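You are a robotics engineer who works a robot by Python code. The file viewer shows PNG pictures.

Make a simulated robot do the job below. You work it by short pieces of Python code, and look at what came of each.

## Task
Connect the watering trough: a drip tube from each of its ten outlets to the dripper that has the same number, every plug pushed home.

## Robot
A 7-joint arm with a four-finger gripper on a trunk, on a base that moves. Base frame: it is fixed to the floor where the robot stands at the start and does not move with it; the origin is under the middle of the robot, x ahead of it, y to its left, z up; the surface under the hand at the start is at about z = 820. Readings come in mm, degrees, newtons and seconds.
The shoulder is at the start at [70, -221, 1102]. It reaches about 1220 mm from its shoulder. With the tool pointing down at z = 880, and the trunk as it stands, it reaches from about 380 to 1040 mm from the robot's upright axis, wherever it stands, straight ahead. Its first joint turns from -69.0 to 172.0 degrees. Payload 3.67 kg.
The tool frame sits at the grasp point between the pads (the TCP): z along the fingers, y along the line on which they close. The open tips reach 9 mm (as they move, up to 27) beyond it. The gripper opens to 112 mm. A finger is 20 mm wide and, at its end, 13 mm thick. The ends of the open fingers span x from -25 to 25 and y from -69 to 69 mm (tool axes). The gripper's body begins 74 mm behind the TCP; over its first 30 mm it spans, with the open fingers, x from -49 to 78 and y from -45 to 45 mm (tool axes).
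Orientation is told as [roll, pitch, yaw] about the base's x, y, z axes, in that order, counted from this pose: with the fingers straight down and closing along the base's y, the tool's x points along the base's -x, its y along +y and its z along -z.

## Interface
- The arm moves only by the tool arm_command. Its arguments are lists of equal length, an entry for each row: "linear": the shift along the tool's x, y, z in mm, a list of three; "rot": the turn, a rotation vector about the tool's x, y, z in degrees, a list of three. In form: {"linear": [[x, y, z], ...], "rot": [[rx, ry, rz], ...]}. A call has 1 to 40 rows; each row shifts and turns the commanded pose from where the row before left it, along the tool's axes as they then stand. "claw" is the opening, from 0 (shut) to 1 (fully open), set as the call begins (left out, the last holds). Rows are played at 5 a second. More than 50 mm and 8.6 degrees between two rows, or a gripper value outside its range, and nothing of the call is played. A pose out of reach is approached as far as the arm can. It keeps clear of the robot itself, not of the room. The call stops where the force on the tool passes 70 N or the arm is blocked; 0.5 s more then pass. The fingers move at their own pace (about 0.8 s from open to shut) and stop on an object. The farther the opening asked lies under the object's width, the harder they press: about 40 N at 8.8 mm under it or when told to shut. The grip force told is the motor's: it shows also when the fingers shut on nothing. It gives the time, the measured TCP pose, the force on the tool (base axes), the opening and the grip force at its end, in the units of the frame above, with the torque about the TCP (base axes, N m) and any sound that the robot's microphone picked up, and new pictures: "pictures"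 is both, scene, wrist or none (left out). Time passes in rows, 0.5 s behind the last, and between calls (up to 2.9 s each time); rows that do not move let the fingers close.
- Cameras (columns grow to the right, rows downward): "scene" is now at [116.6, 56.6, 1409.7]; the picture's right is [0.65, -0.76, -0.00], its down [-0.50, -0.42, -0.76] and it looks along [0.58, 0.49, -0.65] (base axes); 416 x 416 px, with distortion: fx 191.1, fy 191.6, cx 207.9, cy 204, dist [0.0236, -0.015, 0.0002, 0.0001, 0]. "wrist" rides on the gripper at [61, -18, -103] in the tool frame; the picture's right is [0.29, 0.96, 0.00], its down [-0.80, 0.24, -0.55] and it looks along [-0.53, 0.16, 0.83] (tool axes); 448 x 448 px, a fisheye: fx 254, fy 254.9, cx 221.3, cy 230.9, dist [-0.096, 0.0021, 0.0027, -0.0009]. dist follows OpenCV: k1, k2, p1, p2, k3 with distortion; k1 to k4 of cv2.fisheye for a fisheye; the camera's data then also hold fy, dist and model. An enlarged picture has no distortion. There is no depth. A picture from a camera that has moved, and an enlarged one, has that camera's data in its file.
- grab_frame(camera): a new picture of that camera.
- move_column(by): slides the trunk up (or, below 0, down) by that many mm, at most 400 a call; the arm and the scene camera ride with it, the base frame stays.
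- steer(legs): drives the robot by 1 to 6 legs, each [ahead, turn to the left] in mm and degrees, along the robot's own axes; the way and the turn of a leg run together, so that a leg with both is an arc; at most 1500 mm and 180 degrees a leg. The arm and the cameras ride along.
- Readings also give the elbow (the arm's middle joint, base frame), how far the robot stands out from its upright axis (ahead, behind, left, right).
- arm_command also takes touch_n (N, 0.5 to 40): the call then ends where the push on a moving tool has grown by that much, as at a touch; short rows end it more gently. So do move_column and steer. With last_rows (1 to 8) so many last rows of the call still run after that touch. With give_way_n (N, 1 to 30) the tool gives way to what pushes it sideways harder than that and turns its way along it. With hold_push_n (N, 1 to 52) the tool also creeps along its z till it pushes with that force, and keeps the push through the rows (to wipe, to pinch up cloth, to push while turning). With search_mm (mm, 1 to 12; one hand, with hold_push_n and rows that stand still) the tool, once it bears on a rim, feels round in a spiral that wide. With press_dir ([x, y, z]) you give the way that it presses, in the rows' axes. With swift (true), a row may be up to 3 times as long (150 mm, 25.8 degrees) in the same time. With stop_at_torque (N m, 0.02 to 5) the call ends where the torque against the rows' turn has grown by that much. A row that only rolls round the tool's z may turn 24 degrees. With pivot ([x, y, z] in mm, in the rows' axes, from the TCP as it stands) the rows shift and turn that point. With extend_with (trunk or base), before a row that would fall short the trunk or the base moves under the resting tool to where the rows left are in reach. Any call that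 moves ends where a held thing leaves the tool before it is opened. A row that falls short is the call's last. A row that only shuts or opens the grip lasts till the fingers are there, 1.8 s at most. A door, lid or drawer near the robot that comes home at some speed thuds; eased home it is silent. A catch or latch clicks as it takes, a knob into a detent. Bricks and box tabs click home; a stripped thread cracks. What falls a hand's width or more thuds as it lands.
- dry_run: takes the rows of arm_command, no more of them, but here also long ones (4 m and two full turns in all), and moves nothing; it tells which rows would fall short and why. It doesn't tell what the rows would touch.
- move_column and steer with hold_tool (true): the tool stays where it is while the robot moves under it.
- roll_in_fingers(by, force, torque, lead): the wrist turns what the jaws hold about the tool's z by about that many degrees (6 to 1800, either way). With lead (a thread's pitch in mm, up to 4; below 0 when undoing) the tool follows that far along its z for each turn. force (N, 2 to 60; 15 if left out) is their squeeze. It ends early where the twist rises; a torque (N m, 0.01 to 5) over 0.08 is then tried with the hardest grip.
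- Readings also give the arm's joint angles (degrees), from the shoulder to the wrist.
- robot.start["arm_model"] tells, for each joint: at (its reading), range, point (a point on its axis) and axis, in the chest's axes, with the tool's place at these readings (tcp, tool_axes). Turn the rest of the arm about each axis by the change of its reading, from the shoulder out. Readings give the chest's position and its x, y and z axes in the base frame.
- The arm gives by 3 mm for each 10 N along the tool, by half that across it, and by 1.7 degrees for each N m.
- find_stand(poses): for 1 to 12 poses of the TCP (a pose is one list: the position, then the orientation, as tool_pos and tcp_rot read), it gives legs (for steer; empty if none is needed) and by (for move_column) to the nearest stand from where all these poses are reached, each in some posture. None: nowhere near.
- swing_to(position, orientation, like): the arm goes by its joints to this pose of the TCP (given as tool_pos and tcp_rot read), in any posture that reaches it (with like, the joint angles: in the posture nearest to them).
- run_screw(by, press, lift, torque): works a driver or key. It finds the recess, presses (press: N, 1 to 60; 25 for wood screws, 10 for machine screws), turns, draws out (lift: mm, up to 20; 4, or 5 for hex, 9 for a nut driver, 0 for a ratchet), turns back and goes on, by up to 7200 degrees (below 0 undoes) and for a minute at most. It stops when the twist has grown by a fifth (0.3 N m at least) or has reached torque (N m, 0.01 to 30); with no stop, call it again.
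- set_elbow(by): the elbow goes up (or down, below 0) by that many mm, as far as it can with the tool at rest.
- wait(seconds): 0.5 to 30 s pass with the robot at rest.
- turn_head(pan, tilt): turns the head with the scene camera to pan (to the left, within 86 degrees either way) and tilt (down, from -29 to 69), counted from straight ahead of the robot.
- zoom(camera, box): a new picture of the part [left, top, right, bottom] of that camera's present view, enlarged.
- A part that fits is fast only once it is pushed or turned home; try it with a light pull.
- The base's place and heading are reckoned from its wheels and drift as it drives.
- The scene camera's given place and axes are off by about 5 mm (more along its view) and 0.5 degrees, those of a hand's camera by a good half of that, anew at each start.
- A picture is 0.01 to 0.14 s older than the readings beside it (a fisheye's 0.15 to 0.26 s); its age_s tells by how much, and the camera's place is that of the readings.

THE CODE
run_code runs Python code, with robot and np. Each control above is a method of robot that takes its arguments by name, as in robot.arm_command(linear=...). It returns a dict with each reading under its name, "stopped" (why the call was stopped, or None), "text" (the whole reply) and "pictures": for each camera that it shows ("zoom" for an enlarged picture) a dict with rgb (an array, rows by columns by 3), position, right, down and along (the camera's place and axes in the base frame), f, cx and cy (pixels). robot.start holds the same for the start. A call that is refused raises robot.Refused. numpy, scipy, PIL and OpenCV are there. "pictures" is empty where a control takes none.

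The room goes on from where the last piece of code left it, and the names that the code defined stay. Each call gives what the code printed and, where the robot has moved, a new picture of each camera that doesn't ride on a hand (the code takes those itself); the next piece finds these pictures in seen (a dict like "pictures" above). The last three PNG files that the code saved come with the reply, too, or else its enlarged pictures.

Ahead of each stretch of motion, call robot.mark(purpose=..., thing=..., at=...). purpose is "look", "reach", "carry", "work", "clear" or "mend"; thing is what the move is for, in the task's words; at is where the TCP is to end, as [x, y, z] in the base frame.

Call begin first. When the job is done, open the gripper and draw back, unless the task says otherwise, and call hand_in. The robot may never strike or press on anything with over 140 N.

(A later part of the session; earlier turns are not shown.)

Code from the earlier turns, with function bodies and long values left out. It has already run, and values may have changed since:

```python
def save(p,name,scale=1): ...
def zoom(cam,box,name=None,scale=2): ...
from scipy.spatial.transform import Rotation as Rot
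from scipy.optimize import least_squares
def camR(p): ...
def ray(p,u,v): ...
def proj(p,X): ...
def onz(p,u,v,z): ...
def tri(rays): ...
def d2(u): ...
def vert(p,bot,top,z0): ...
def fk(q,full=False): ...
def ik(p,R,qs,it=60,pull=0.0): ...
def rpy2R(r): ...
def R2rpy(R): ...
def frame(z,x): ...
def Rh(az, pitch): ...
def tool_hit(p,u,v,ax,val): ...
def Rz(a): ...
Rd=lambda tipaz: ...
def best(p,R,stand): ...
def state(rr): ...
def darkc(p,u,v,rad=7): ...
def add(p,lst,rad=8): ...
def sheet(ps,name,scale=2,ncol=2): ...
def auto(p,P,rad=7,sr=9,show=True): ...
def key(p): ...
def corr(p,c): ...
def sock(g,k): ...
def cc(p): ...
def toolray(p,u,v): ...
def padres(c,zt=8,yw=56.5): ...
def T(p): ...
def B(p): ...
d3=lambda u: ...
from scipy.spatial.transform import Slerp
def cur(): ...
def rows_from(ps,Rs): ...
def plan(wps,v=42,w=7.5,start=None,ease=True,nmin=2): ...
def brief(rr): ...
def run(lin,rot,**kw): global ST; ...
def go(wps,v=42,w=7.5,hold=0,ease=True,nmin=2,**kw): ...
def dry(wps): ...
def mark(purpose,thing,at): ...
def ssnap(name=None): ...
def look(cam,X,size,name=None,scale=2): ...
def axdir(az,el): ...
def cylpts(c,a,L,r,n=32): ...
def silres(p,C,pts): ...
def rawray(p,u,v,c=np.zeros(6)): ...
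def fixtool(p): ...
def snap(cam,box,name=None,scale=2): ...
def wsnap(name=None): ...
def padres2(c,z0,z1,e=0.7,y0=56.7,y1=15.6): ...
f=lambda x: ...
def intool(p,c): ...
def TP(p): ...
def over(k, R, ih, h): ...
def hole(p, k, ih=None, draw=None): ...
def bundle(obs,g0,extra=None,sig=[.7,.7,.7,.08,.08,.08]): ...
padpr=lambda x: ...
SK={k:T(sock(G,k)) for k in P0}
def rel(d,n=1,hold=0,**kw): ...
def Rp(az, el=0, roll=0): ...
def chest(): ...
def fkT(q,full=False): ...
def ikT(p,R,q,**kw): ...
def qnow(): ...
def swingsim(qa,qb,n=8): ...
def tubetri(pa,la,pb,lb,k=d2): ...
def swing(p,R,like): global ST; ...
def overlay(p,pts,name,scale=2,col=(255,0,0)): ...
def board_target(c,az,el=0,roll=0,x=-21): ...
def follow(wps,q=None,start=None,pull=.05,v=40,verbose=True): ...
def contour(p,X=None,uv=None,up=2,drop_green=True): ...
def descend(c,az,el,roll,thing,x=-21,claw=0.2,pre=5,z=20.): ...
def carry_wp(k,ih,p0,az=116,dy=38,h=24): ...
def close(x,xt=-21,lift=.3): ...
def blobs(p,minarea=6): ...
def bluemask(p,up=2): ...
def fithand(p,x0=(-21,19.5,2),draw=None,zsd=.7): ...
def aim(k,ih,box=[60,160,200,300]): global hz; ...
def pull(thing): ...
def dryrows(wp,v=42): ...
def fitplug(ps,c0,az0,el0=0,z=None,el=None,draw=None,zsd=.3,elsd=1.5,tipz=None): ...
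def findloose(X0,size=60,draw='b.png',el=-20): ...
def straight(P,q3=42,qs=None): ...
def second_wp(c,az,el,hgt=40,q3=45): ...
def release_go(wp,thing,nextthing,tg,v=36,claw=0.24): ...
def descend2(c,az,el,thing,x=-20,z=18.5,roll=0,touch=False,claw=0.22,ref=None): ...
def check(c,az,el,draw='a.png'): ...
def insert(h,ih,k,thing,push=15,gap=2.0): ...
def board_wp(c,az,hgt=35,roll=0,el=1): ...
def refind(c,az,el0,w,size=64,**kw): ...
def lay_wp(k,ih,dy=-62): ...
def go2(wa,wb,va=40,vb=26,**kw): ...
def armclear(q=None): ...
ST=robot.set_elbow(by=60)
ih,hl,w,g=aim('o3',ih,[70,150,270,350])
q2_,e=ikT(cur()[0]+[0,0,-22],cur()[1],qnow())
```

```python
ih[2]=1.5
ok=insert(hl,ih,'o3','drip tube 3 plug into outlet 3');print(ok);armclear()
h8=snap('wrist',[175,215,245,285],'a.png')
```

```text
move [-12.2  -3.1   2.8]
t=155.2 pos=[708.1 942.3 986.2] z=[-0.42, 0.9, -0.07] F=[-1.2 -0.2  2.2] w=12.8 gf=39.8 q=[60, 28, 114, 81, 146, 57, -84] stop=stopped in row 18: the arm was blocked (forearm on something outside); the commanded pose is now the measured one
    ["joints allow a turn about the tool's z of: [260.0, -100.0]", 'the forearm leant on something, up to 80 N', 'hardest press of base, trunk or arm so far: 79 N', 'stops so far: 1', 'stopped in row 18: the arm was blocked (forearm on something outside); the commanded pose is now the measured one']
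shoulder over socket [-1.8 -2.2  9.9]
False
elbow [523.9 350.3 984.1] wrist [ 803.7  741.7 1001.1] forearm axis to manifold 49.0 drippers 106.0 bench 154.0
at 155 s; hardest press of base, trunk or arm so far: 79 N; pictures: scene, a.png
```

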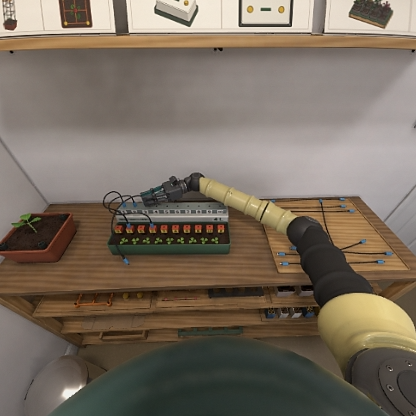

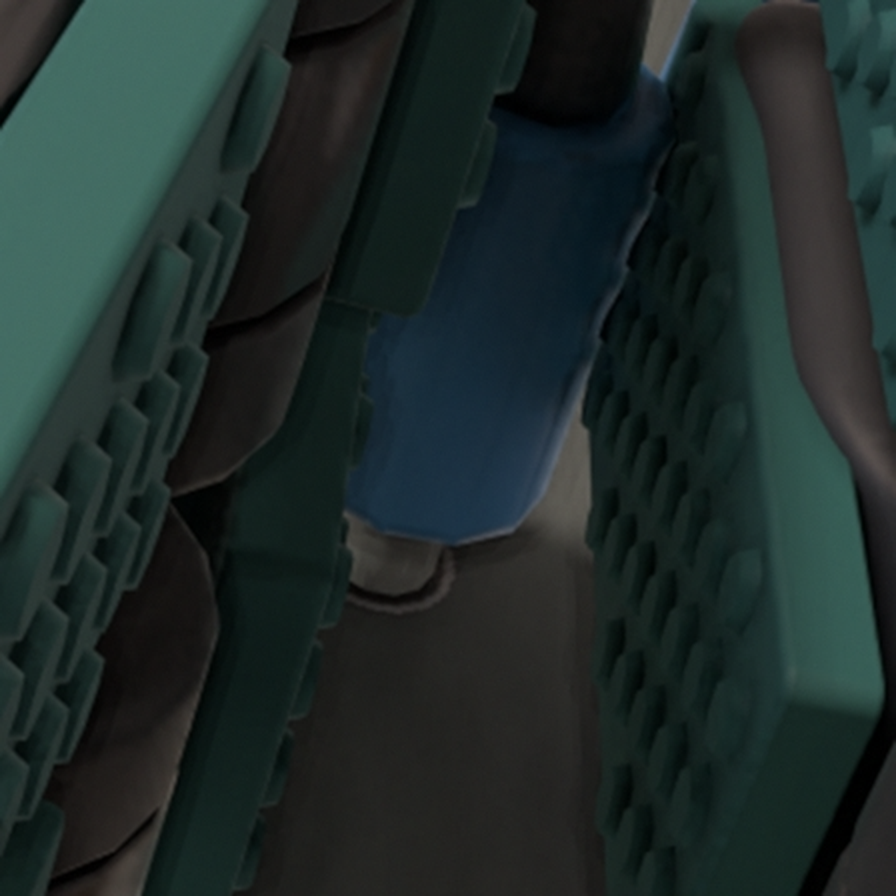

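```python
sa=look('scene',(SK['d9']+SK['o9'])/2,60,'b.png')
for k in ('o8','o9','o10','d8','d9','d10'): hole(sa,k)
sb=look('scene',(SK['d4']+SK['o4'])/2,60)
for k in ('o4','o5','d3','d5'): hole(sb,k)
p0,Rr=cur();cp,cR=chest()
for dz in (0,60,110,150):
    def f(x):
        q=np.r_[x[:4],145,x[4:]];p,R=fkT(q);return np.r_[p+[0,0,dz]-(p0+[0,0,-8]),300*Rot.from_matrix(R@Rr.T).as_rotvec()]
    q=qnow();x=least_squares(f,np.r_[q[:4],q[5:]]).x;q=np.r_[x[:4],145,x[4:]];pts=fkT(q,True)[2]+[0,0,dz];e,wc=pts[3],pts[5];L=e+(wc-e)*np.linspace(0,1,80)[:,None]
    print(dz,q,e,np.linalg.norm(np.maximum(np.maximum(np.array((678,610,800))-L,L-np.array((730,1082,946))),0),axis=1).min())
```

```text
hole o8 off [-1.6, 0.8] r 3.0 n 5 score 1800 in tool [ -50.3  -96.5 -184.8]
hole o9 off [-0.91, 1.0] r 3.03 n 12 score 1798 in tool [ -52.6 -115.4 -226.6]
hole o10 off [-1.07, 1.1] r 3.82 n 27 score 1618 in tool [ -54.8 -135.  -268.1]
hole d8 off [-1.16, 0.75] r 3.77 n 25 score 1800 in tool [ -65.2 -189.5 -140.4]
hole d9 off [-1.17, 0.8] r 3.8 n 31 score 1800 in tool [ -67.5 -209.  -182. ]
hole d10 off [-0.95, 0.83] r 3.81 n 28 score 1800 in tool [ -69.7 -228.4 -223.7]
hole o4 off [-1.65, 0.77] r 3.04 n 11 score 1738 in tool [-41.4 -18.4 -18.3]
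hole o5 off [-1.2, 0.8] r 3.0 n 9 score 1800 in tool [-43.7 -37.5 -60.1]
hole d3 off [-1.42, 0.49] r 3.91 n 48 score 1800 in tool [-54.1 -92.1  67.7]
hole d5 off [-1.16, 0.77] r 3.76 n 34 score 1800 in tool [ -58.5 -130.9  -15.5]
0 [ 59.1  28.  114.8  81.1 145.   57.7 -84.2] [520.3 352.4 975.7] 40.8293848727325
60 [ 56.   26.8 114.1  77.6 145.   59.1 -89.1] [ 509.1  360.8 1010.8] 50.9917909625525
110 [ 53.6  25.4 113.7  73.9 145.   60.6 -93.3] [ 499.6  371.  1041. ] 57.433338724295226
150 [ 51.8  24.  113.4  70.4 145.   62.  -96.6] [ 492.1  381.4 1065.9] 61.95486933623509
at 155 s; hardest press of base, trunk or arm so far: 79 N; pictures: b.png
```

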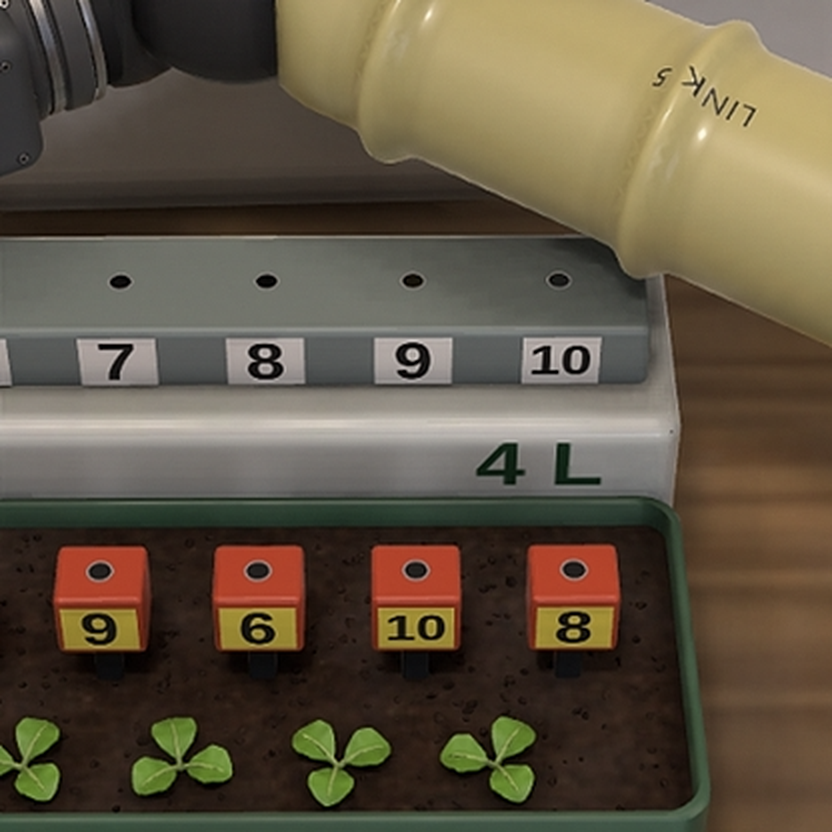

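```python
p0,Rr=cur();mark('mend','lift the forearm off the manifold, drip tube 3',p0+[0,0,16])
up=Rr.T@np.array([0,0,1.]);rel(up*16,2);armclear()
ST=robot.move_column(by=160,hold_tool=True);brief(ST);armclear();print(ST['trunk travel left (down, up)'])
```

```text
t=156.7 pos=[711.9 942.8 999.5] z=[-0.42, 0.9, -0.06] F=[-0.4 -0.4  0.6] w=12.8 gf=39.6 q=[61, 29, 114, 82, 146, 57, -83] stop=None
    ["joints allow a turn about the tool's z of: [260.0, -100.0]", 'the forearm leant on something, up to 25 N', 'hardest press of base, trunk or arm so far: 79 N', 'stops so far: 1']
elbow [528.1 350.  988.6] wrist [ 805.   743.1 1013.2] forearm axis to manifold 59.0 drippers 113.0 bench 159.0
t=159.7 pos=[712.  943.4 997.5] z=[-0.43, 0.9, -0.06] F=[ 0.   0.1 -0.1] w=12.8 gf=39.5 q=[53, 24, 113, 71, 145, 62, -96] stop=None
    ['hardest press of base, trunk or arm so far: 79 N', 'stops so far: 1']
elbow [ 496.7  379.  1078.7] wrist [ 804.6  742.9 1011.7] forearm axis to manifold 80.0 drippers 132.0 bench 182.0
[-812.0, 28.0]
at 160 s; hardest press of base, trunk or arm so far: 79 N; pictures: scene
```

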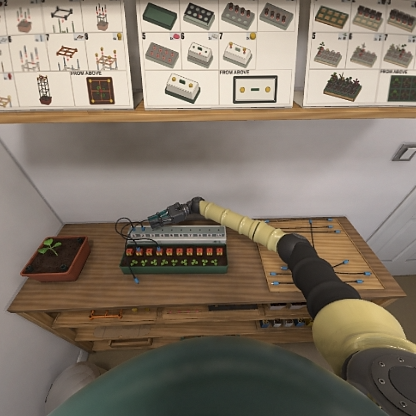

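```python
ih,hl,w,g=aim('o3',ih,[70,170,270,370]);q2_,e=ikT(cur()[0]+[0,0,-24],cur()[1],qnow());armclear(q2_)
```

```text
in hand x,z,pitch,y [-18.7  19.8   1.6  -0.5] med 0.74 59
hole o3 off [-0.7, -2.0] r 3.42 n 29 score 1063 in tool [-50.6  -3.2  22.1]
elbow [ 492.7  387.8 1070. ] wrist [806.4 743.6 987.6] forearm axis to manifold 60.0 drippers 116.0 bench 158.0
at 160 s; hardest press of base, trunk or arm so far: 79 N; pictures: a.png, c.png
```

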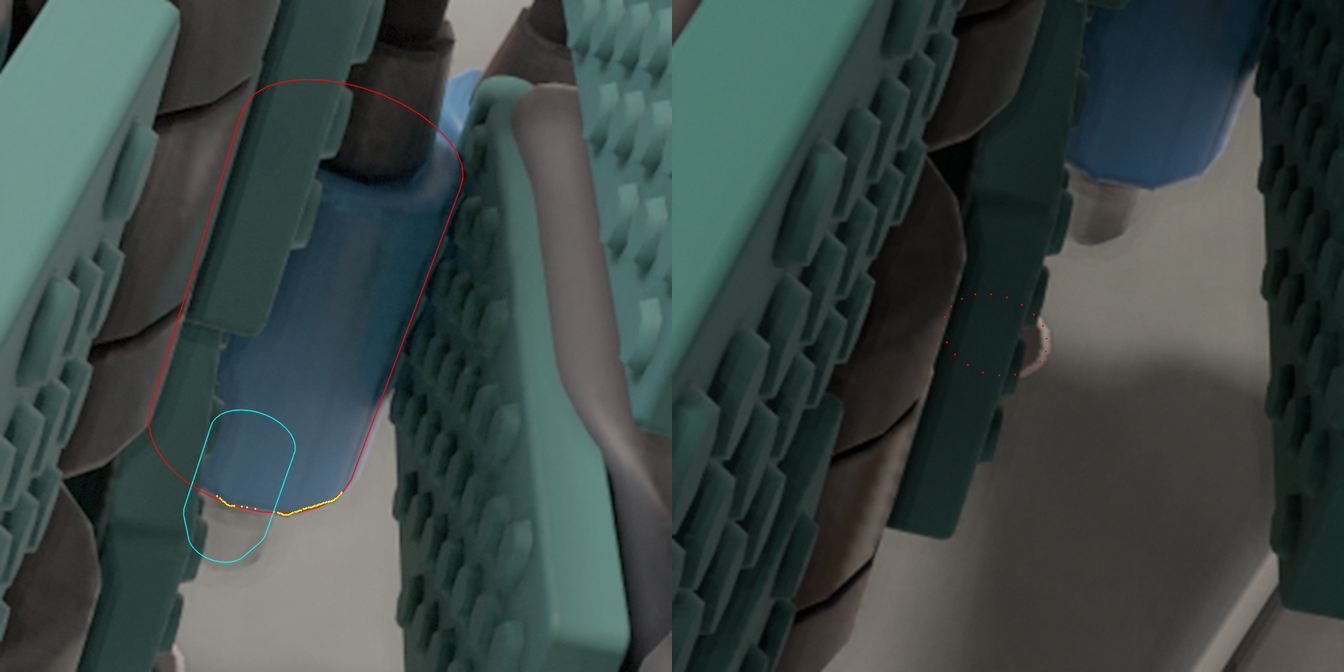

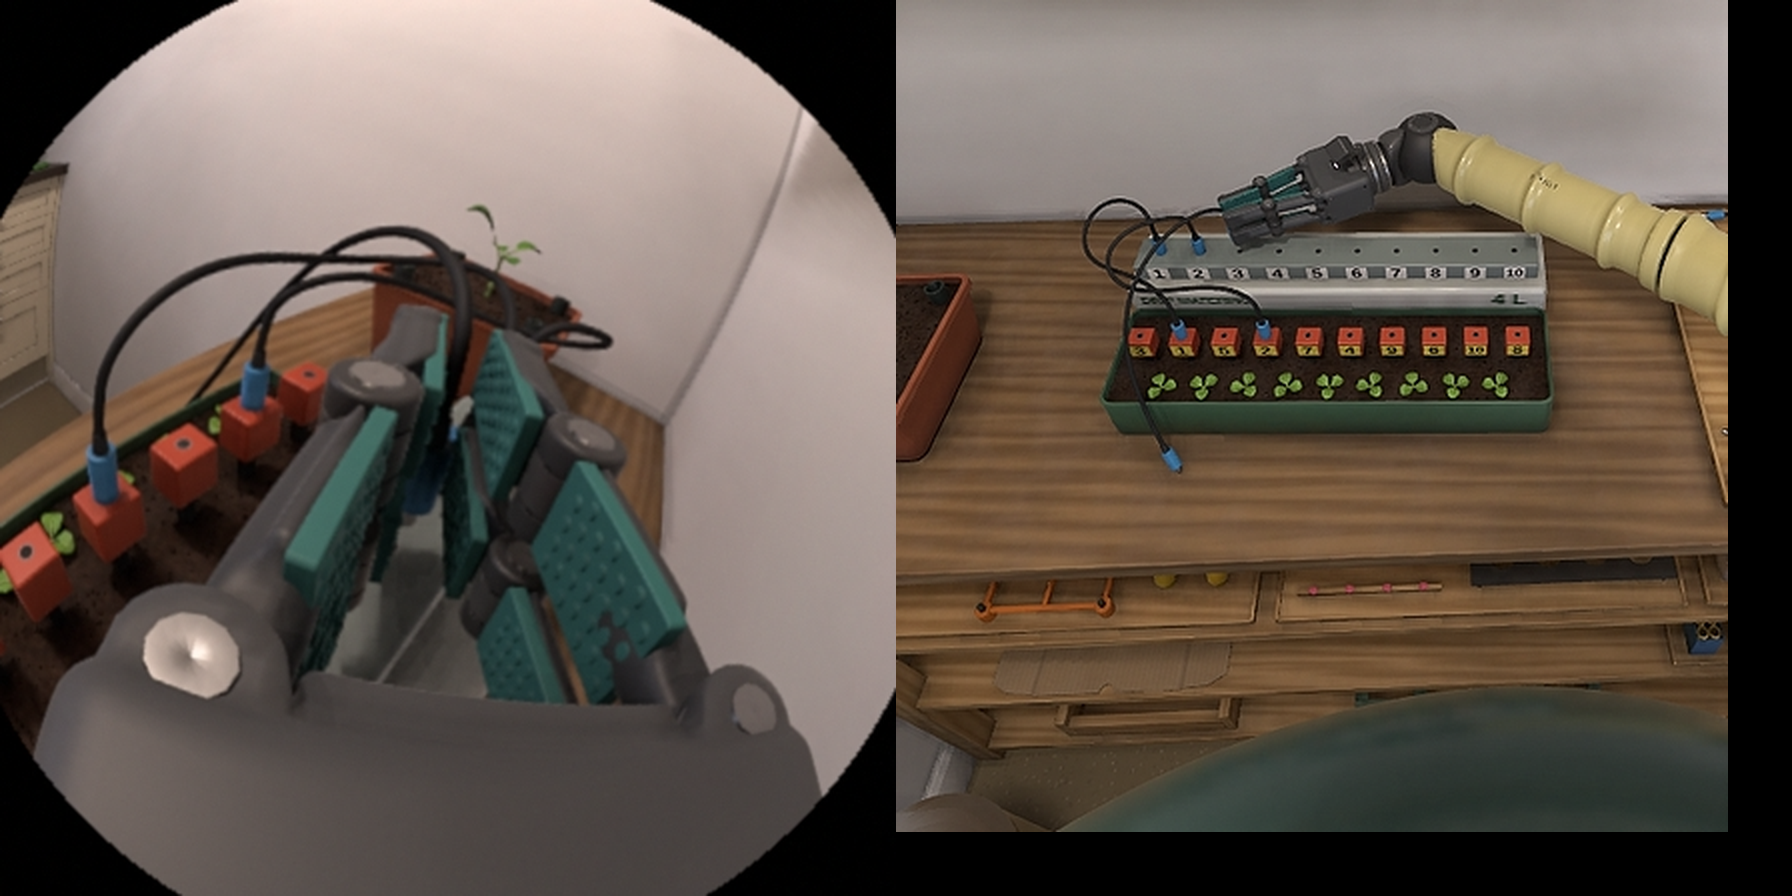

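```python
ST=robot.set_elbow(by=40);brief(ST)
ok=insert(hl,ih,'o3','drip tube 3 plug into outlet 3');print(ok);armclear()
h8=snap('wrist',[175,215,245,285],'a.png')
```

```text
t=160.5 pos=[712.4 943.4 997.9] z=[-0.42, 0.9, -0.06] F=[ 0.2 -0.  -0.4] w=12.8 gf=40.0 q=[58, 26, 104, 71, 155, 59, -101] stop=None
    ['hardest press of base, trunk or arm so far: 79 N', 'stops so far: 1']
move [-10.5  -3.1   1.6]
t=164.6 pos=[708.7 942.6 978.7] z=[-0.43, 0.9, -0.06] F=[-1.7 -1.3  2.9] w=12.8 gf=39.9 q=[51, 24, 114, 70, 144, 63, -97] stop=stopped in row 18: the force on the tool changed by as much as was asked; the commanded pose now lies on the row's line, as far along as the tool got
    ["joints allow a turn about the tool's z of: [280.0, -80.0]", 'heard: snap', 'hardest press of base, trunk or arm so far: 79 N', 'stops so far: 1', "stopped in row 18: the force on the tool changed by as much as was asked; the commanded pose now lies on the row's line, as far along as the tool got"]
shoulder over socket [-1.3 -1.7  2.5]
t=165.9 pos=[708.6 942.6 978.8] z=[-0.42, 0.9, -0.06] F=[-0.5  0.   0. ] w=12.8 gf=39.8 q=[51, 24, 114, 70, 144, 63, -97] stop=stopped in row 3: the force on the tool changed by as much as was asked; the commanded pose now lies on the row's line, as far along as the tool got
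    ["joints allow a turn about the tool's z of: [280.0, -80.0]", 'hardest press of base, trunk or arm so far: 79 N', 'stops so far: 1', "stopped in row 3: the force on the tool changed by as much as was asked; the commanded pose now lies on the row's line, as far along as the tool got"]
True
elbow [ 489.5  383.7 1066.5] wrist [802.8 741.4 990.7] forearm axis to manifold 61.0 drippers 115.0 bench 161.0
at 166 s; hardest press of base, trunk or arm so far: 79 N; pictures: scene, a.png
```

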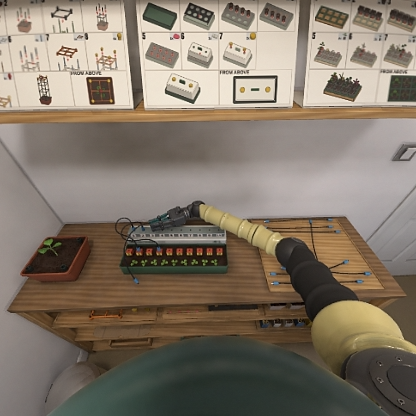

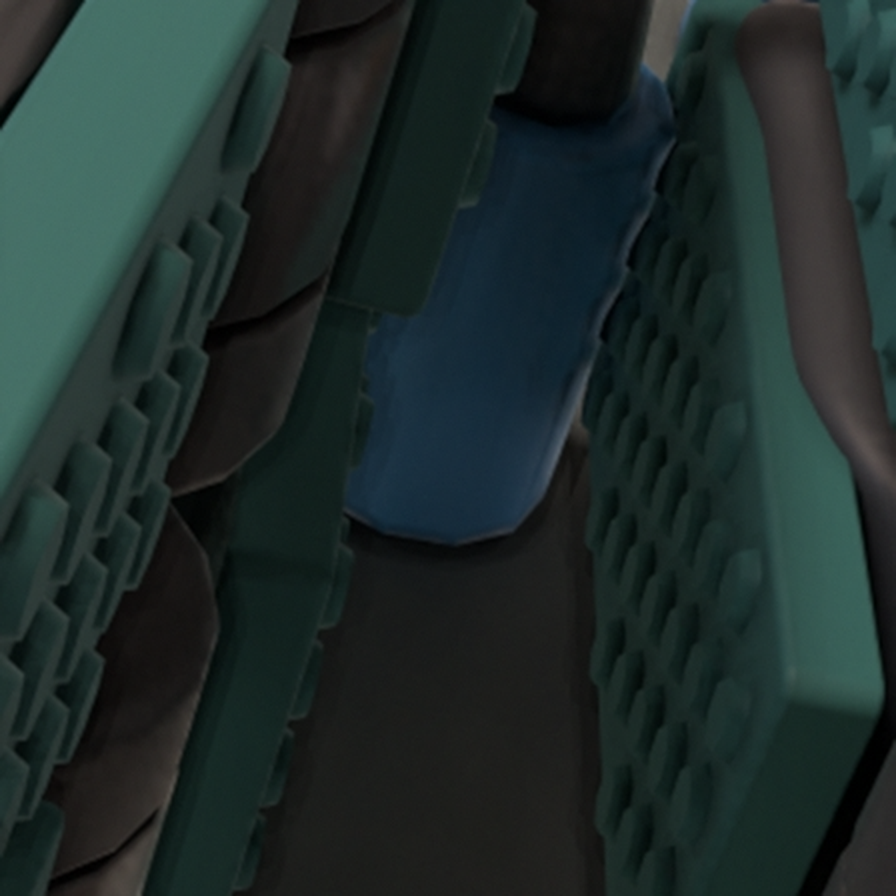

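```python
c,az,el=findloose(np.array([505,1005,828.]),el=-40)
def second_wp2(c,az,el,hgt=40):
    p0,Rr=cur();R=Rp(az,el);tg=c-R@np.array([-20,0,19.]);hv=tg-R[:,2]*hgt
    Pm=np.array([585,min(p0[1]-25,hv[1]),1085])
    return [(p0-Rr[:,2]*18+[0,0,8],Rr),(p0+[-3,-30,85],Rh(108,16)),(Pm,Rh(76,46)),(hv+[5,-12,60],Rh((az-180)*.75+75*.25,(90+el)*.8+46*.2)),(hv,R)],tg
wp,tg=second_wp2(c,az,el)
def simclear(wp,pull=.02):
    ps,Rs=plan(wp);q=qnow()
    for i,(p,R) in enumerate(zip(ps[1:],Rs[1:])):
        q,e=ikT(p,R,q,it=6,pull=pull)
        if i%3==0 or i==len(ps)-2: print(q.round(),round(e),end=' ');armclear(q)
simclear(wp);dryrows(wp)
```

```text
plug [ 506.8 1020.7  824. ] az,el [228.4  -8.3] off [0.1 0.1 1.4] med [0.19]
[ 51.  25. 115.  70. 144.  64. -96.] 0 elbow [ 489.8  373.8 1070.2] wrist [ 810.1  726.4 1000.4] forearm axis to manifold 70.0 drippers 127.0 bench 170.0
[ 62.  36. 105.  92. 129.  43. -68.] 0 elbow [ 516.2  289.8 1166.3] wrist [ 748.9  710.7 1143.8] forearm axis to manifold 199.0 drippers 236.0 bench 314.0
[ 86.  39.  76. 110.  94.  21. -12.] 0 elbow [ 550.   273.3 1327.8] wrist [ 632.7  732.2 1207.8] forearm axis to manifold 266.0 drippers 282.0 bench 378.0
[ 92.  33.  74. 120.  60.  41.  39.] 0 elbow [ 568.8  320.7 1370.3] wrist [ 534.5  785.6 1249.9] forearm axis to manifold 336.0 drippers 328.0 bench 420.0
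[ 90.  18.  71. 112.  63.  56.  55.] 0 elbow [ 592.4  459.6 1349.5] wrist [ 492.3  907.  1202.7] forearm axis to manifold 317.0 drippers 292.0 bench 373.0
[84.  6. 68. 98. 72. 64. 60.] 0 elbow [ 581.5  562.1 1296.2] wrist [ 490.9  999.1 1115.6] forearm axis to manifold 253.0 drippers 212.0 bench 286.0
[83.  5. 68. 96. 72. 64. 61.] 0 elbow [ 579.3  569.  1289.3] wrist [ 493.  1005.1 1104.5] forearm axis to manifold 244.0 drippers 201.0 bench 274.0
18 every row is in reach
at 166 s; hardest press of base, trunk or arm so far: 79 N; pictures: scene, b.png
```

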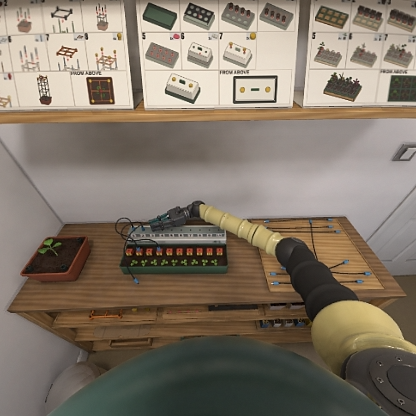

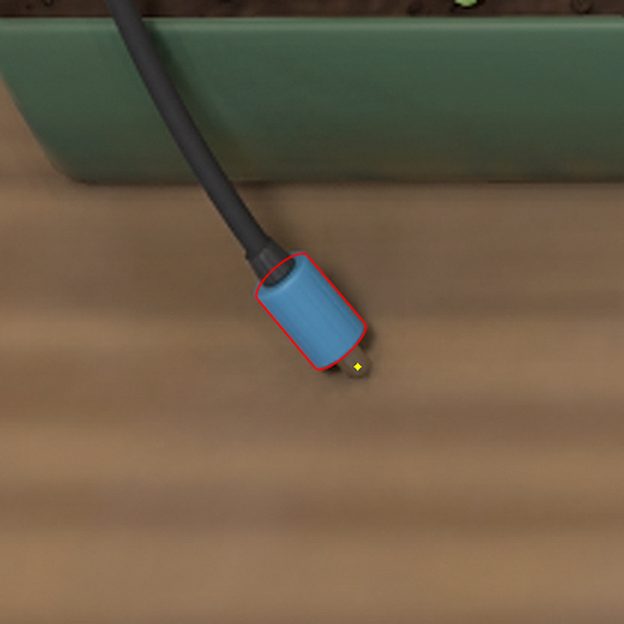

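```python
c,az,el=findloose(np.array([505,1005,828.]),el=-60)
def gpts(op):
    h=op/2;P=[]
    def box(x,y,z,n=4):
        g=np.stack(np.meshgrid(np.linspace(*x,n),np.linspace(*y,n),np.linspace(*z,n)),-1).reshape(-1,3);P.append(g)
    for s_ in (-1,1):
        box((-25,25),(s_*h,s_*(h+13)),(-18,26.5));box((-27,27),(s_*h,s_*(h+21)),(-32,-16),3);box((-26,26),(s_*20,s_*39),(-80,-32))
    box((-28,28),(-41,41),(-142,-78));box((-49,-28),(-18,18),(-122,-85),3);box((40,78),(-36,0),(-122,-85),3);box((-35,35),(-35,35),(-190,-142),3);box((-42,42),(-42,42),(-265,-190),3)
    return np.vstack(P)
def dbox(P,lo,hi):
    d=np.maximum(np.array(lo)-P,P-np.array(hi));return (np.linalg.norm(np.maximum(d,0),axis=1)+np.minimum(d.max(1),0)).min()
def gclear(p,R,op=24):
    P=p+gpts(op)@R.T
    return np.array([dbox(P,(412,-200,700),(900,1600,819)),dbox(P,(541,598,800),(660,1086,889)),dbox(P,(586,620,800),(616,1068,948))])
def bestroll(c,az,el,x=-20,z=19,op=24,show=True):
    out=[]
    for roll in range(-50,51,5):
        R=Rp(az,el,roll);tg=c-R@np.array([x,0,z]);cl=gclear(tg,R,op);out.append((min(cl.min(),9)-.03*abs(roll),roll,cl,R[:,2]))
    if show:
        for o in out[::2]: print(o[1],o[2],'tool az',round(np.degrees(np.arctan2(o[3][1],o[3][0]))),'pitch',round(np.degrees(np.arcsin(-o[3][2]))))
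    return max(out,key=lambda o:o[0])[1]
roll=bestroll(c,az,el);print(roll)
```

```text
plug [ 500.9 1015.9  836.4] az,el [237.8 -60.8] off [0.1 0.1 1.2] med [0.16]
-50 [  1.4 -36.1 -14.4] tool az 112 pitch 18
-40 [  2.4 -20.2  -6.3] tool az 102 pitch 22
-30 [ 3.8 -6.4 29.7] tool az 91 pitch 25
-20 [ 5.5  1.6 43.5] tool az 80 pitch 27
-10 [ 7.4  3.3 48.3] tool az 69 pitch 29
0 [ 9.4  3.8 48.8] tool az 58 pitch 29
10 [ 7.4  5.1 50.1] tool az 46 pitch 29
20 [ 5.5  7.1 52.1] tool az 35 pitch 27
30 [ 3.8  9.7 54.7] tool az 24 pitch 25
40 [ 2.4 13.  58. ] tool az 14 pitch 22
50 [ 1.4 16.6 61.6] tool az 4 pitch 18
15
at 166 s; hardest press of base, trunk or arm so far: 79 N; pictures: b.png
```

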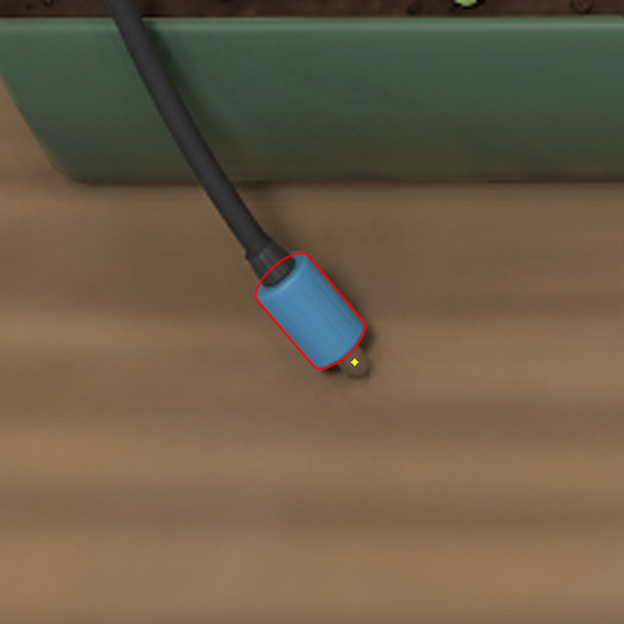

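```python
def pathclear(wp,op=26,skip=0,**kw):
    ps,Rs=plan(wp,v=12,w=3,**kw);cl=np.array([gclear(p,R,op) for p,R in zip(ps[skip:],Rs[skip:])]);print('path clearance bench,trough,drippers',cl.min(0),cl.argmin(0),len(cl));return cl.min(0)
def second_wp2(c,az,el,roll=0,hgt=35):
    p0,Rr=cur();R=Rp(az,el,roll);tg=c-R@np.array([-20,0,19.]);hv=tg-R[:,2]*hgt
    Pm=np.array([590,min(p0[1]-25,hv[1]),1085]);Rm=Rh(76,42);R4=Slerp([0,1],Rot.from_matrix([Rm,R]))(.75).as_matrix()
    return [(p0-Rr[:,2]*18+[0,0,8],Rr),(p0+[-3,-30,85],Rh(108,16)),(Pm,Rm),(hv+[-2,-14,75],R4),(hv,R)],tg
roll=20;wp,tg=second_wp2(c,az,el,roll);simclear(wp);cl=pathclear(wp);dryrows(wp)
assert cl.min()>5
release_go(wp,'drip tube 3 plug in outlet 3','drip tube 3, dripper plug',tg);armclear()
```

```text
[ 51.  25. 115.  71. 144.  63. -96.] 0 elbow [ 490.   372.4 1071. ] wrist [ 809.8  725.7 1002. ] forearm axis to manifold 72.0 drippers 128.0 bench 172.0
[ 63.  36. 104.  93. 128.  41. -66.] 0 elbow [ 516.8  285.3 1172.2] wrist [ 741.4  710.4 1147.7] forearm axis to manifold 202.0 drippers 239.0 bench 318.0
[ 91.  38.  71. 112.  80.  17.   6.] 0 elbow [ 554.3  280.4 1359.6] wrist [ 614.7  734.1 1210.1] forearm axis to manifold 272.0 drippers 284.0 bench 380.0
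[ 78.  34.  81. 126.  30.  49.  56.] 0 elbow [ 555.4  310.4 1264.6] wrist [ 462.9  778.4 1199.2] forearm axis to manifold 331.0 drippers 300.0 bench 369.0
[ 62.  23.  79. 125.  -0.  72.  72.] 0 elbow [ 528.5  400.9 1124.7] wrist [ 339.   841.8 1086.5] forearm axis to manifold 276.0 drippers 231.0 bench 257.0
[ 52.  17.  77. 114. -16.  79.  79.] 0 elbow [ 484.4  440.9 1047.5] wrist [306.  883.  980.1] forearm axis to manifold 258.0 drippers 191.0 bench 150.0
path clearance bench,trough,drippers [21.3 32.1 59.1] [47 47  0] 48
17 every row is in reach
t=166.4 pos=[708.2 942.3 977.1] z=[-0.43, 0.9, -0.06] F=[-0.5  0.   0. ] w=26.7 gf=0.4 q=[51, 24, 114, 70, 144, 63, -97] stop=None
    ['mean force: [-0.03, 0.18, -0.15]', "joints allow a turn about the tool's z of: [280.0, -80.0]", 'hardest press of base, trunk or arm so far: 79 N', 'stops so far: 1']
t=171.2 pos=[466.7 997.1 880.1] z=[0.73, 0.51, -0.46] F=[0.5 0.3 0.7] w=26.5 gf=0.1 q=[49, 18, 80, 114, -17, 79, 76] stop=None
    ["joints allow a turn about the tool's z of: [160.0, -320.0]", 'hardest press of base, trunk or arm so far: 79 N', 'stops so far: 1']
elbow [ 468.5  436.3 1029. ] wrist [303.6 886.1 981.3] forearm axis to manifold 267.0 drippers 195.0 bench 151.0
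at 171 s; hardest press of base, trunk or arm so far: 79 N; pictures: scene
```

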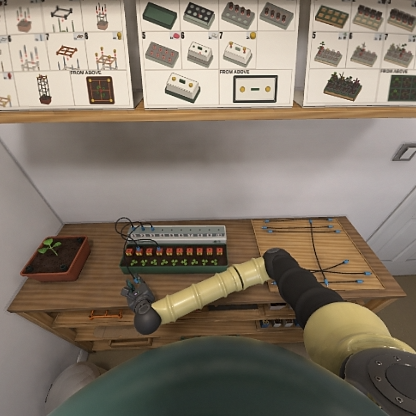

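```python
w=wsnap();g=look('scene',SK['o2'],30);sheet([w,g],'b.png');c,az,el=refind(c,az,el,w);roll=bestroll(c,az,el);print(roll)
```

```text
plug [ 499.4 1014.7  841.2] az,el [239.7 -59.6] off [ 0. -0. -0.] med [0.22]
in tool [-18.    1.   49.6] tcp [467.2 997.7 879.3]
-50 [  5.8 -32.1 -14.6] tool az 114 pitch 19
-40 [  6.9 -21.2 -10.3] tool az 104 pitch 23
-30 [ 8.3 -6.2 25.9] tool az 93 pitch 26
-20 [10.   2.6 43.2] tool az 83 pitch 28
-10 [12.   4.8 49.8] tool az 71 pitch 30
0 [14.1  5.2 50.2] tool az 60 pitch 30
10 [12.   6.4 51.4] tool az 48 pitch 30
20 [10.   8.2 53.2] tool az 37 pitch 28
30 [ 8.3 10.8 55.8] tool az 26 pitch 26
40 [ 6.9 13.9 58.9] tool az 15 pitch 23
50 [ 5.8 17.5 62.5] tool az 6 pitch 19
25
at 171 s; hardest press of base, trunk or arm so far: 79 N; pictures: b.png, a.png
```

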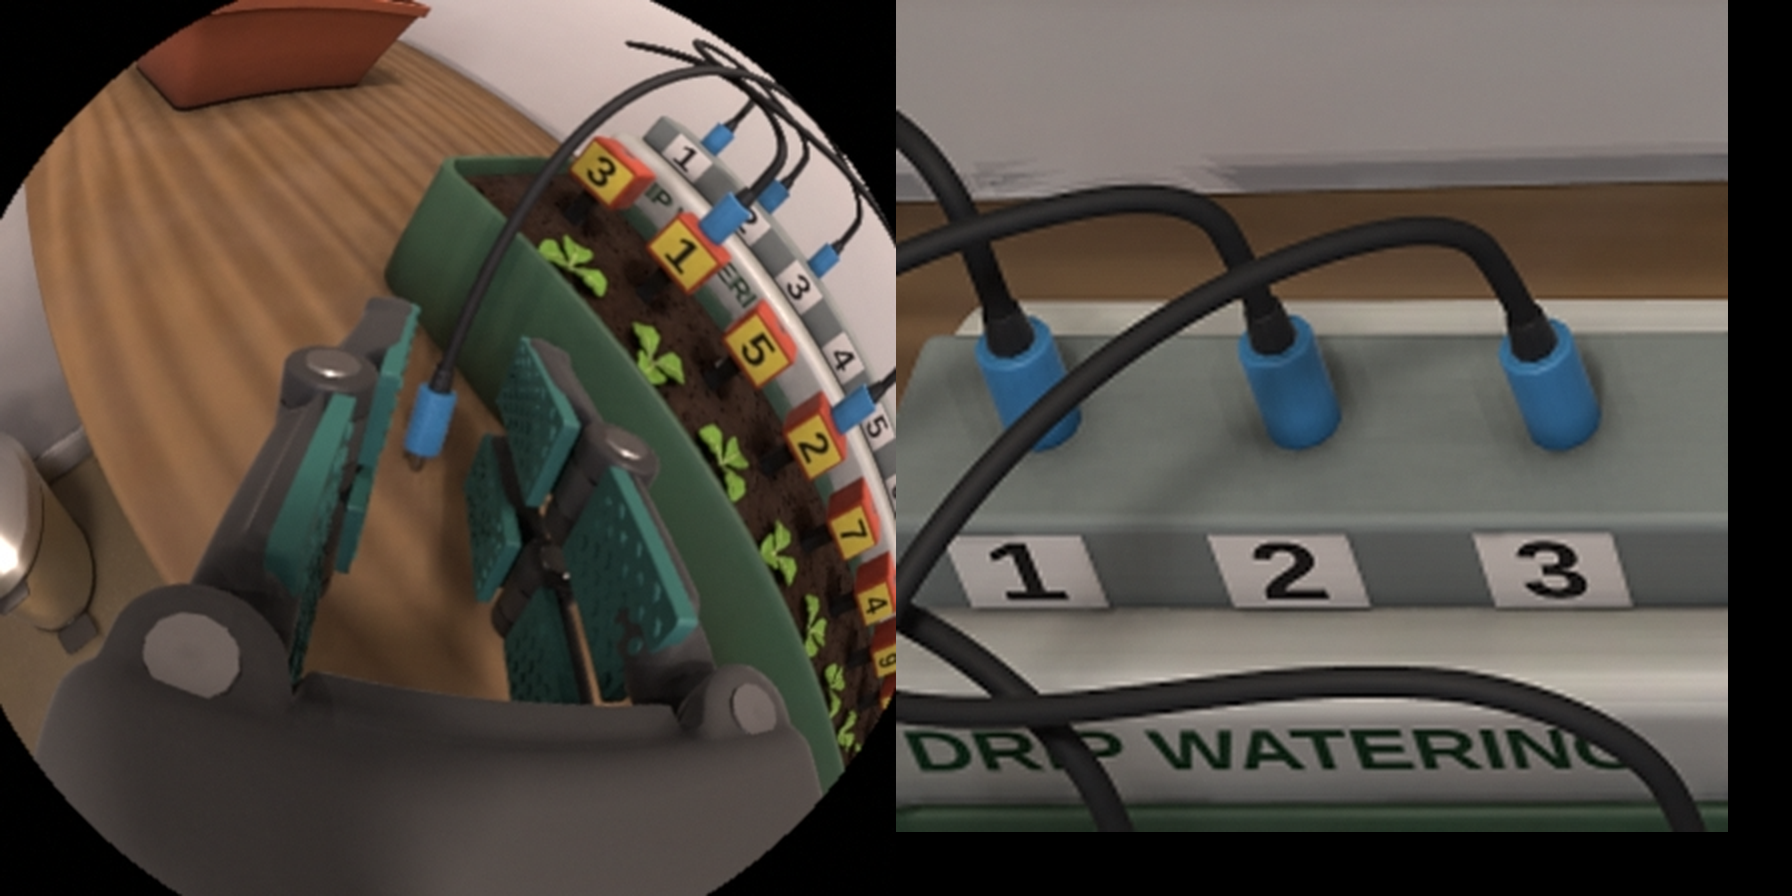

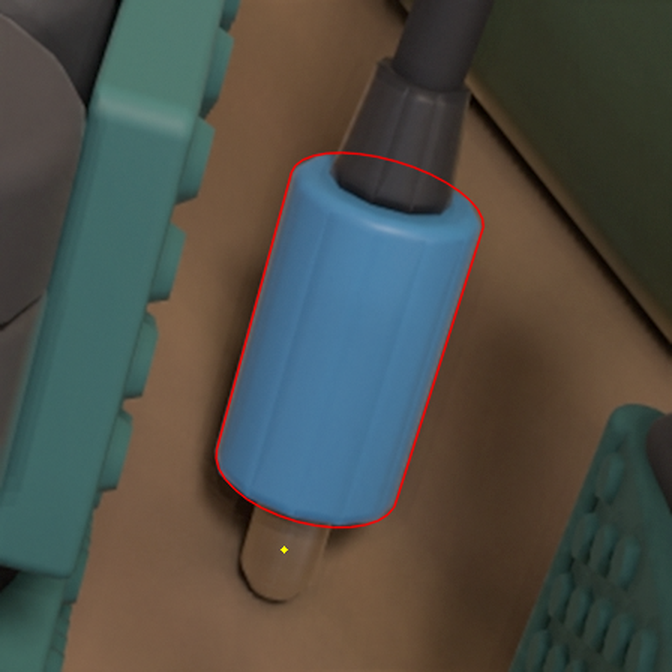

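```python
descend2(c,az,el+1,'drip tube 3, dripper plug',roll=21,ref=TP(w),x=-20,z=18.5)
```

```text
t=172.3 pos=[ 491.9 1013.1  868.5] z=[0.71, 0.5, -0.49] F=[-0.2 -0.8  0.2] w=24.7 gf=0.1 q=[51, 17, 81, 110, -14, 75, 74] stop=None
    ["joints allow a turn about the tool's z of: [160.0, -310.0]", 'hardest press of base, trunk or arm so far: 79 N', 'stops so far: 1']
at 172 s; hardest press of base, trunk or arm so far: 79 N; pictures: scene
```

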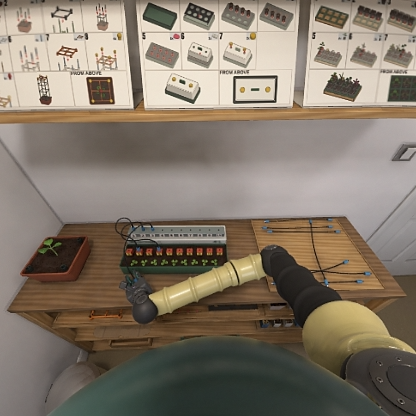

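```python
x=check(c,az,el)
```

```text
plug [ 501.4 1016.3  839.8] az,el [237.6 -57.4] off [ 0.  -0.  -0.2] med [0.34]
in tool [-22.4  -2.2  21. ] pitch -1.4 yaw -0.9 tcp [ 493.8 1014.2  869.6]
at 172 s; hardest press of base, trunk or arm so far: 79 N; pictures: a.png
```

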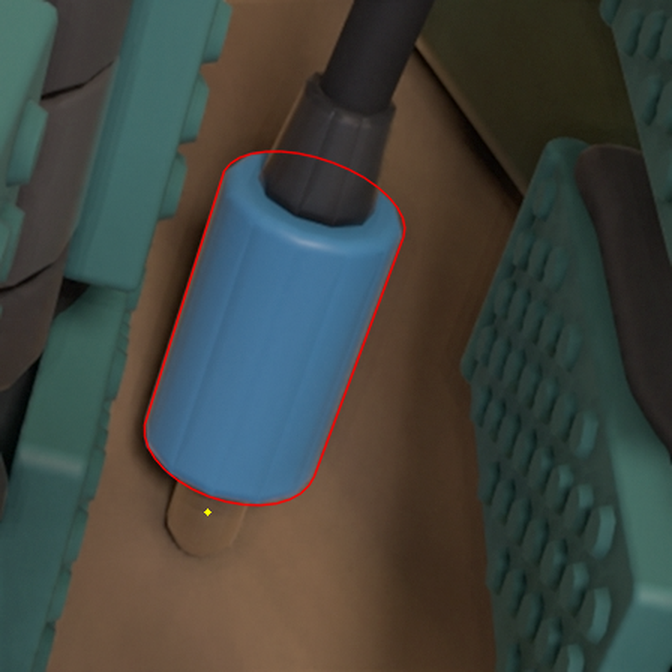

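```python
close(x,xt=-20,lift=-2)
ih=np.array([-20,19.2,-1.]);p0,Rr=cur();R=Rh(18,-1);hv=over('d1',R,ih,24)
wp=[(p0+[-5,0,45],Rh(35,24)),((512,1030,985),Rh(26,10)),(hv+[-15,0,20],Rh(19,1)),(hv,R)]
dryrows(wp);pathclear(wp,13)
mark('carry','drip tube 3 to dripper 3',over('d1',R,ih,0));go(wp,v=30);armclear()
```

```text
t=173.2 pos=[ 492.1 1015.1  866.5] z=[0.71, 0.51, -0.49] F=[ 1.4 -2.1  5.7] w=13.1 gf=39.7 q=[51, 16, 80, 110, -14, 75, 74] stop=None
    ['mean force: [2.2, -0.89, 6.6]', "joints allow a turn about the tool's z of: [160.0, -310.0]", 'hardest press of base, trunk or arm so far: 79 N', 'stops so far: 1']
9 every row is in reach
path clearance bench,trough,drippers [ 9.5 10.8  6.9] [ 0  0 20] 21
t=175.4 pos=[ 581.5 1047.6  978.9] z=[0.95, 0.31, 0.01] F=[-0.5 -0.1  0.3] w=12.9 gf=40.3 q=[49, 10, 86, 100, -43, 86, 93] stop=None
    ["joints allow a turn about the tool's z of: [100.0, -320.0]", 'hardest press of base, trunk or arm so far: 79 N', 'stops so far: 1']
elbow [ 464.1  507.8 1023.1] wrist [371.1 977.9 975.9] forearm axis to manifold 240.0 drippers 167.0 bench 146.0
at 175 s; hardest press of base, trunk or arm so far: 79 N; pictures: scene
```

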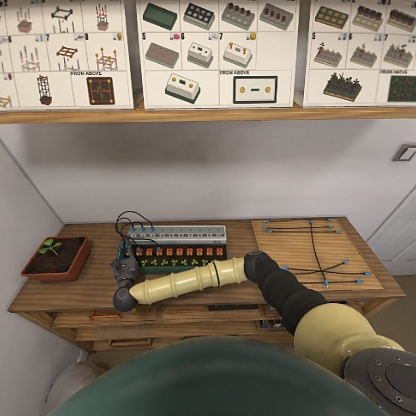

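```python
ih,hl,w,g=aim('d1',ih,[85,185,205,305])
```

```text
in hand x,z,pitch,y [-22.8  19.2  -0.9  -0. ] med 0.66 90
hole d1 off [-2.39, -0.3] r 3.46 n 46 score 1800 in tool [-53.1   0.3  16.3]
at 175 s; hardest press of base, trunk or arm so far: 79 N; pictures: a.png, c.png
```

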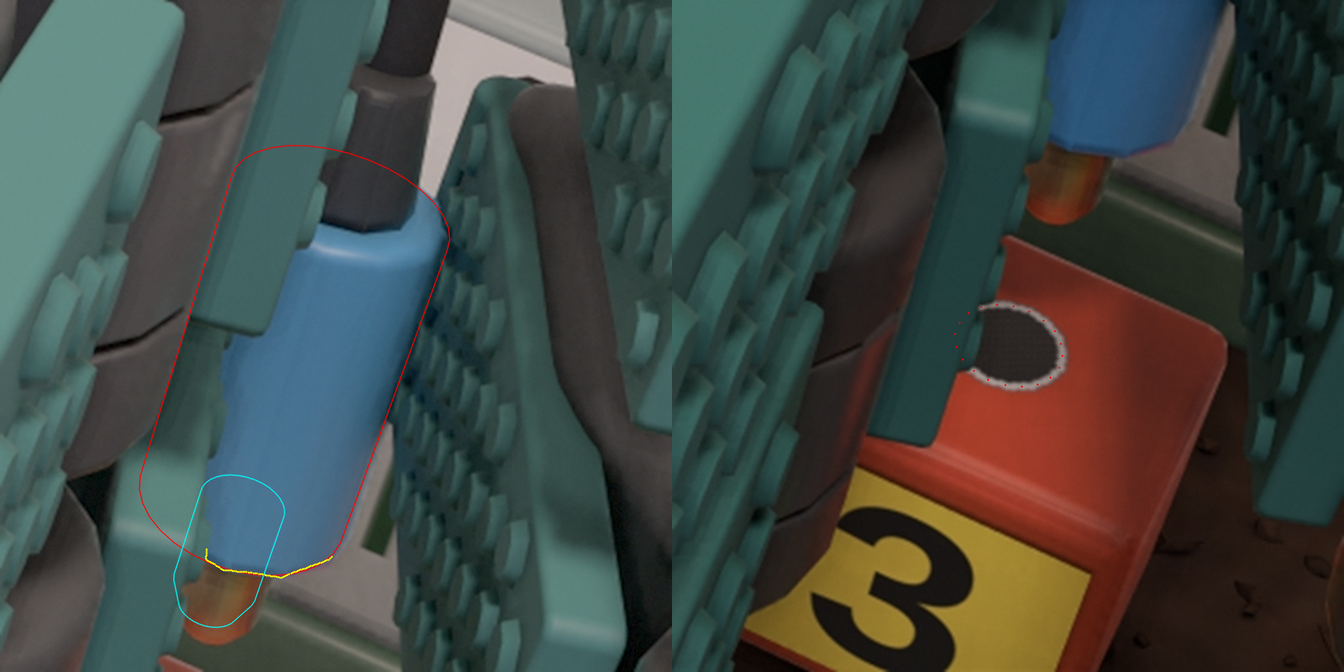

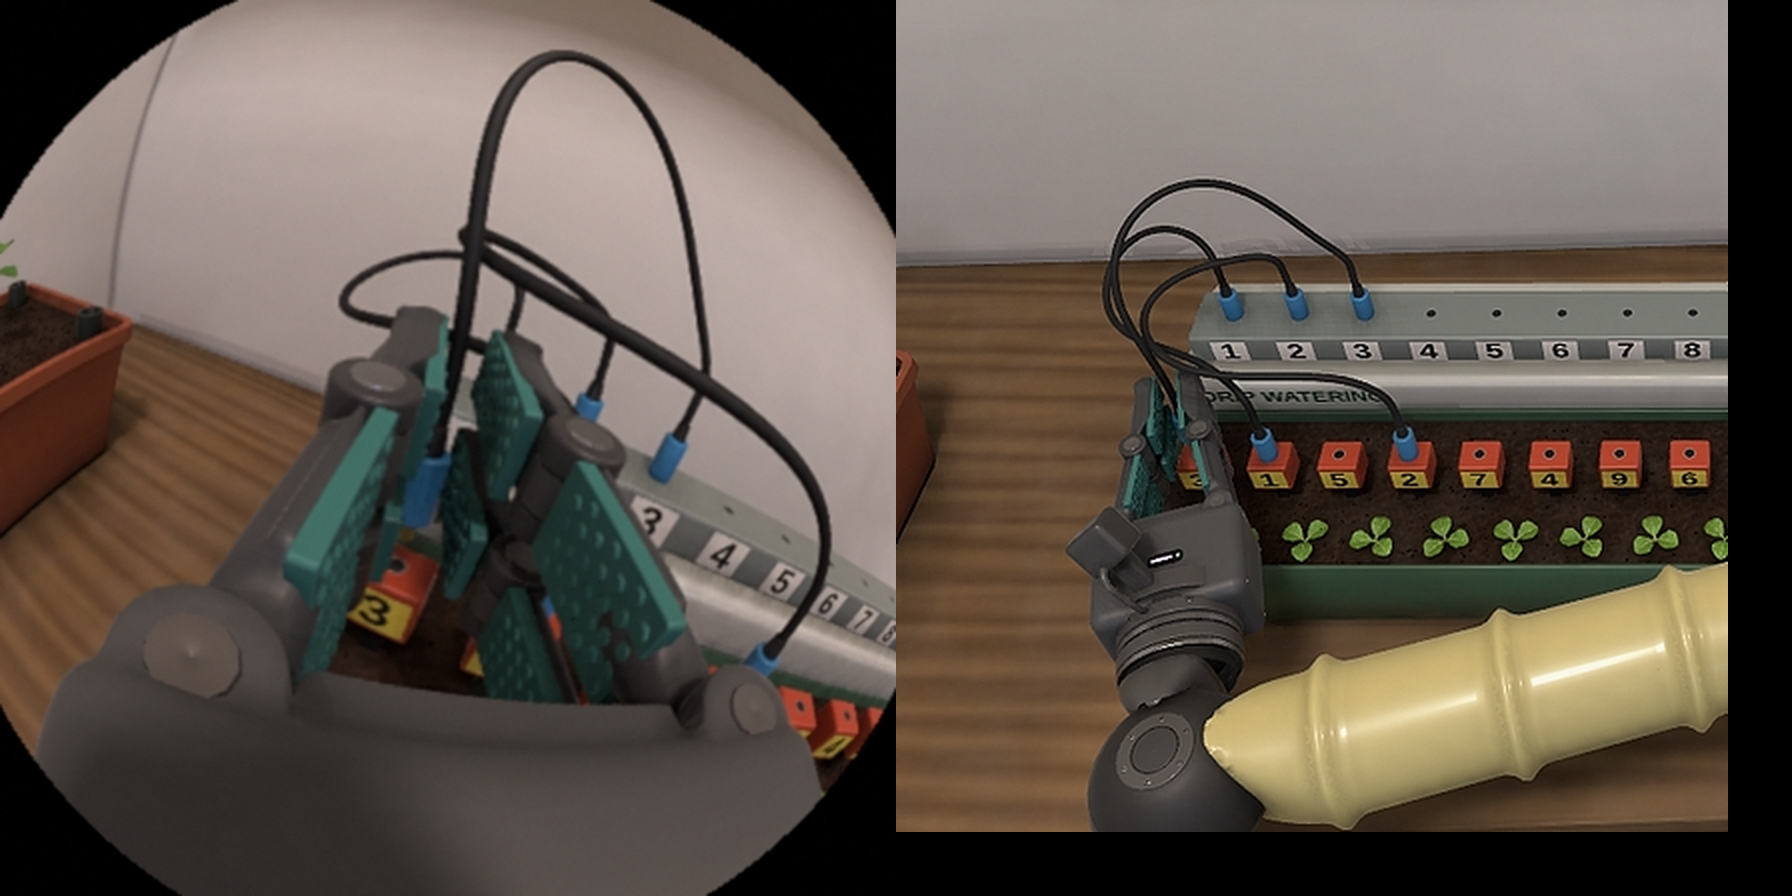

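```python
ih[2]=-3.5
ok=insert(np.array([-54.3,0.3,17.5]),ih,'d1','drip tube 3 plug into dripper 3');print(ok);armclear()
h8=snap('wrist',[175,215,245,285],'a.png')
```

```text
move [-10.1   0.3  -0.5]
t=179.0 pos=[ 580.7 1047.1  958.9] z=[0.95, 0.31, 0.02] F=[-2.1  0.1  3.5] w=12.9 gf=39.9 q=[48, 10, 86, 98, -44, 86, 94] stop=stopped in row 15: the force on the tool changed by as much as was asked; the commanded pose now lies on the row's line, as far along as the tool got
    ["joints allow a turn about the tool's z of: [100.0, -320.0]", 'heard: snap', 'hardest press of base, trunk or arm so far: 79 N', 'stops so far: 1', "stopped in row 15: the force on the tool changed by as much as was asked; the commanded pose now lies on the row's line, as far along as the tool got"]
shoulder over socket [-1.2  0.2  0.2]
t=180.2 pos=[ 580.9 1047.2  959.2] z=[0.95, 0.31, 0.01] F=[-1.2  0.4  0.2] w=12.9 gf=39.6 q=[48, 10, 86, 98, -44, 86, 94] stop=stopped in row 3: the force on the tool changed by as much as was asked; the commanded pose now lies on the row's line, as far along as the tool got
    ["joints allow a turn about the tool's z of: [100.0, -320.0]", 'hardest press of base, trunk or arm so far: 79 N', 'stops so far: 1', "stopped in row 3: the force on the tool changed by as much as was asked; the commanded pose now lies on the row's line, as far along as the tool got"]
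True
elbow [ 458.   506.8 1015.7] wrist [371.3 976.9 958.5] forearm axis to manifold 243.0 drippers 166.0 bench 129.0
at 180 s; hardest press of base, trunk or arm so far: 79 N; pictures: scene, a.png
```

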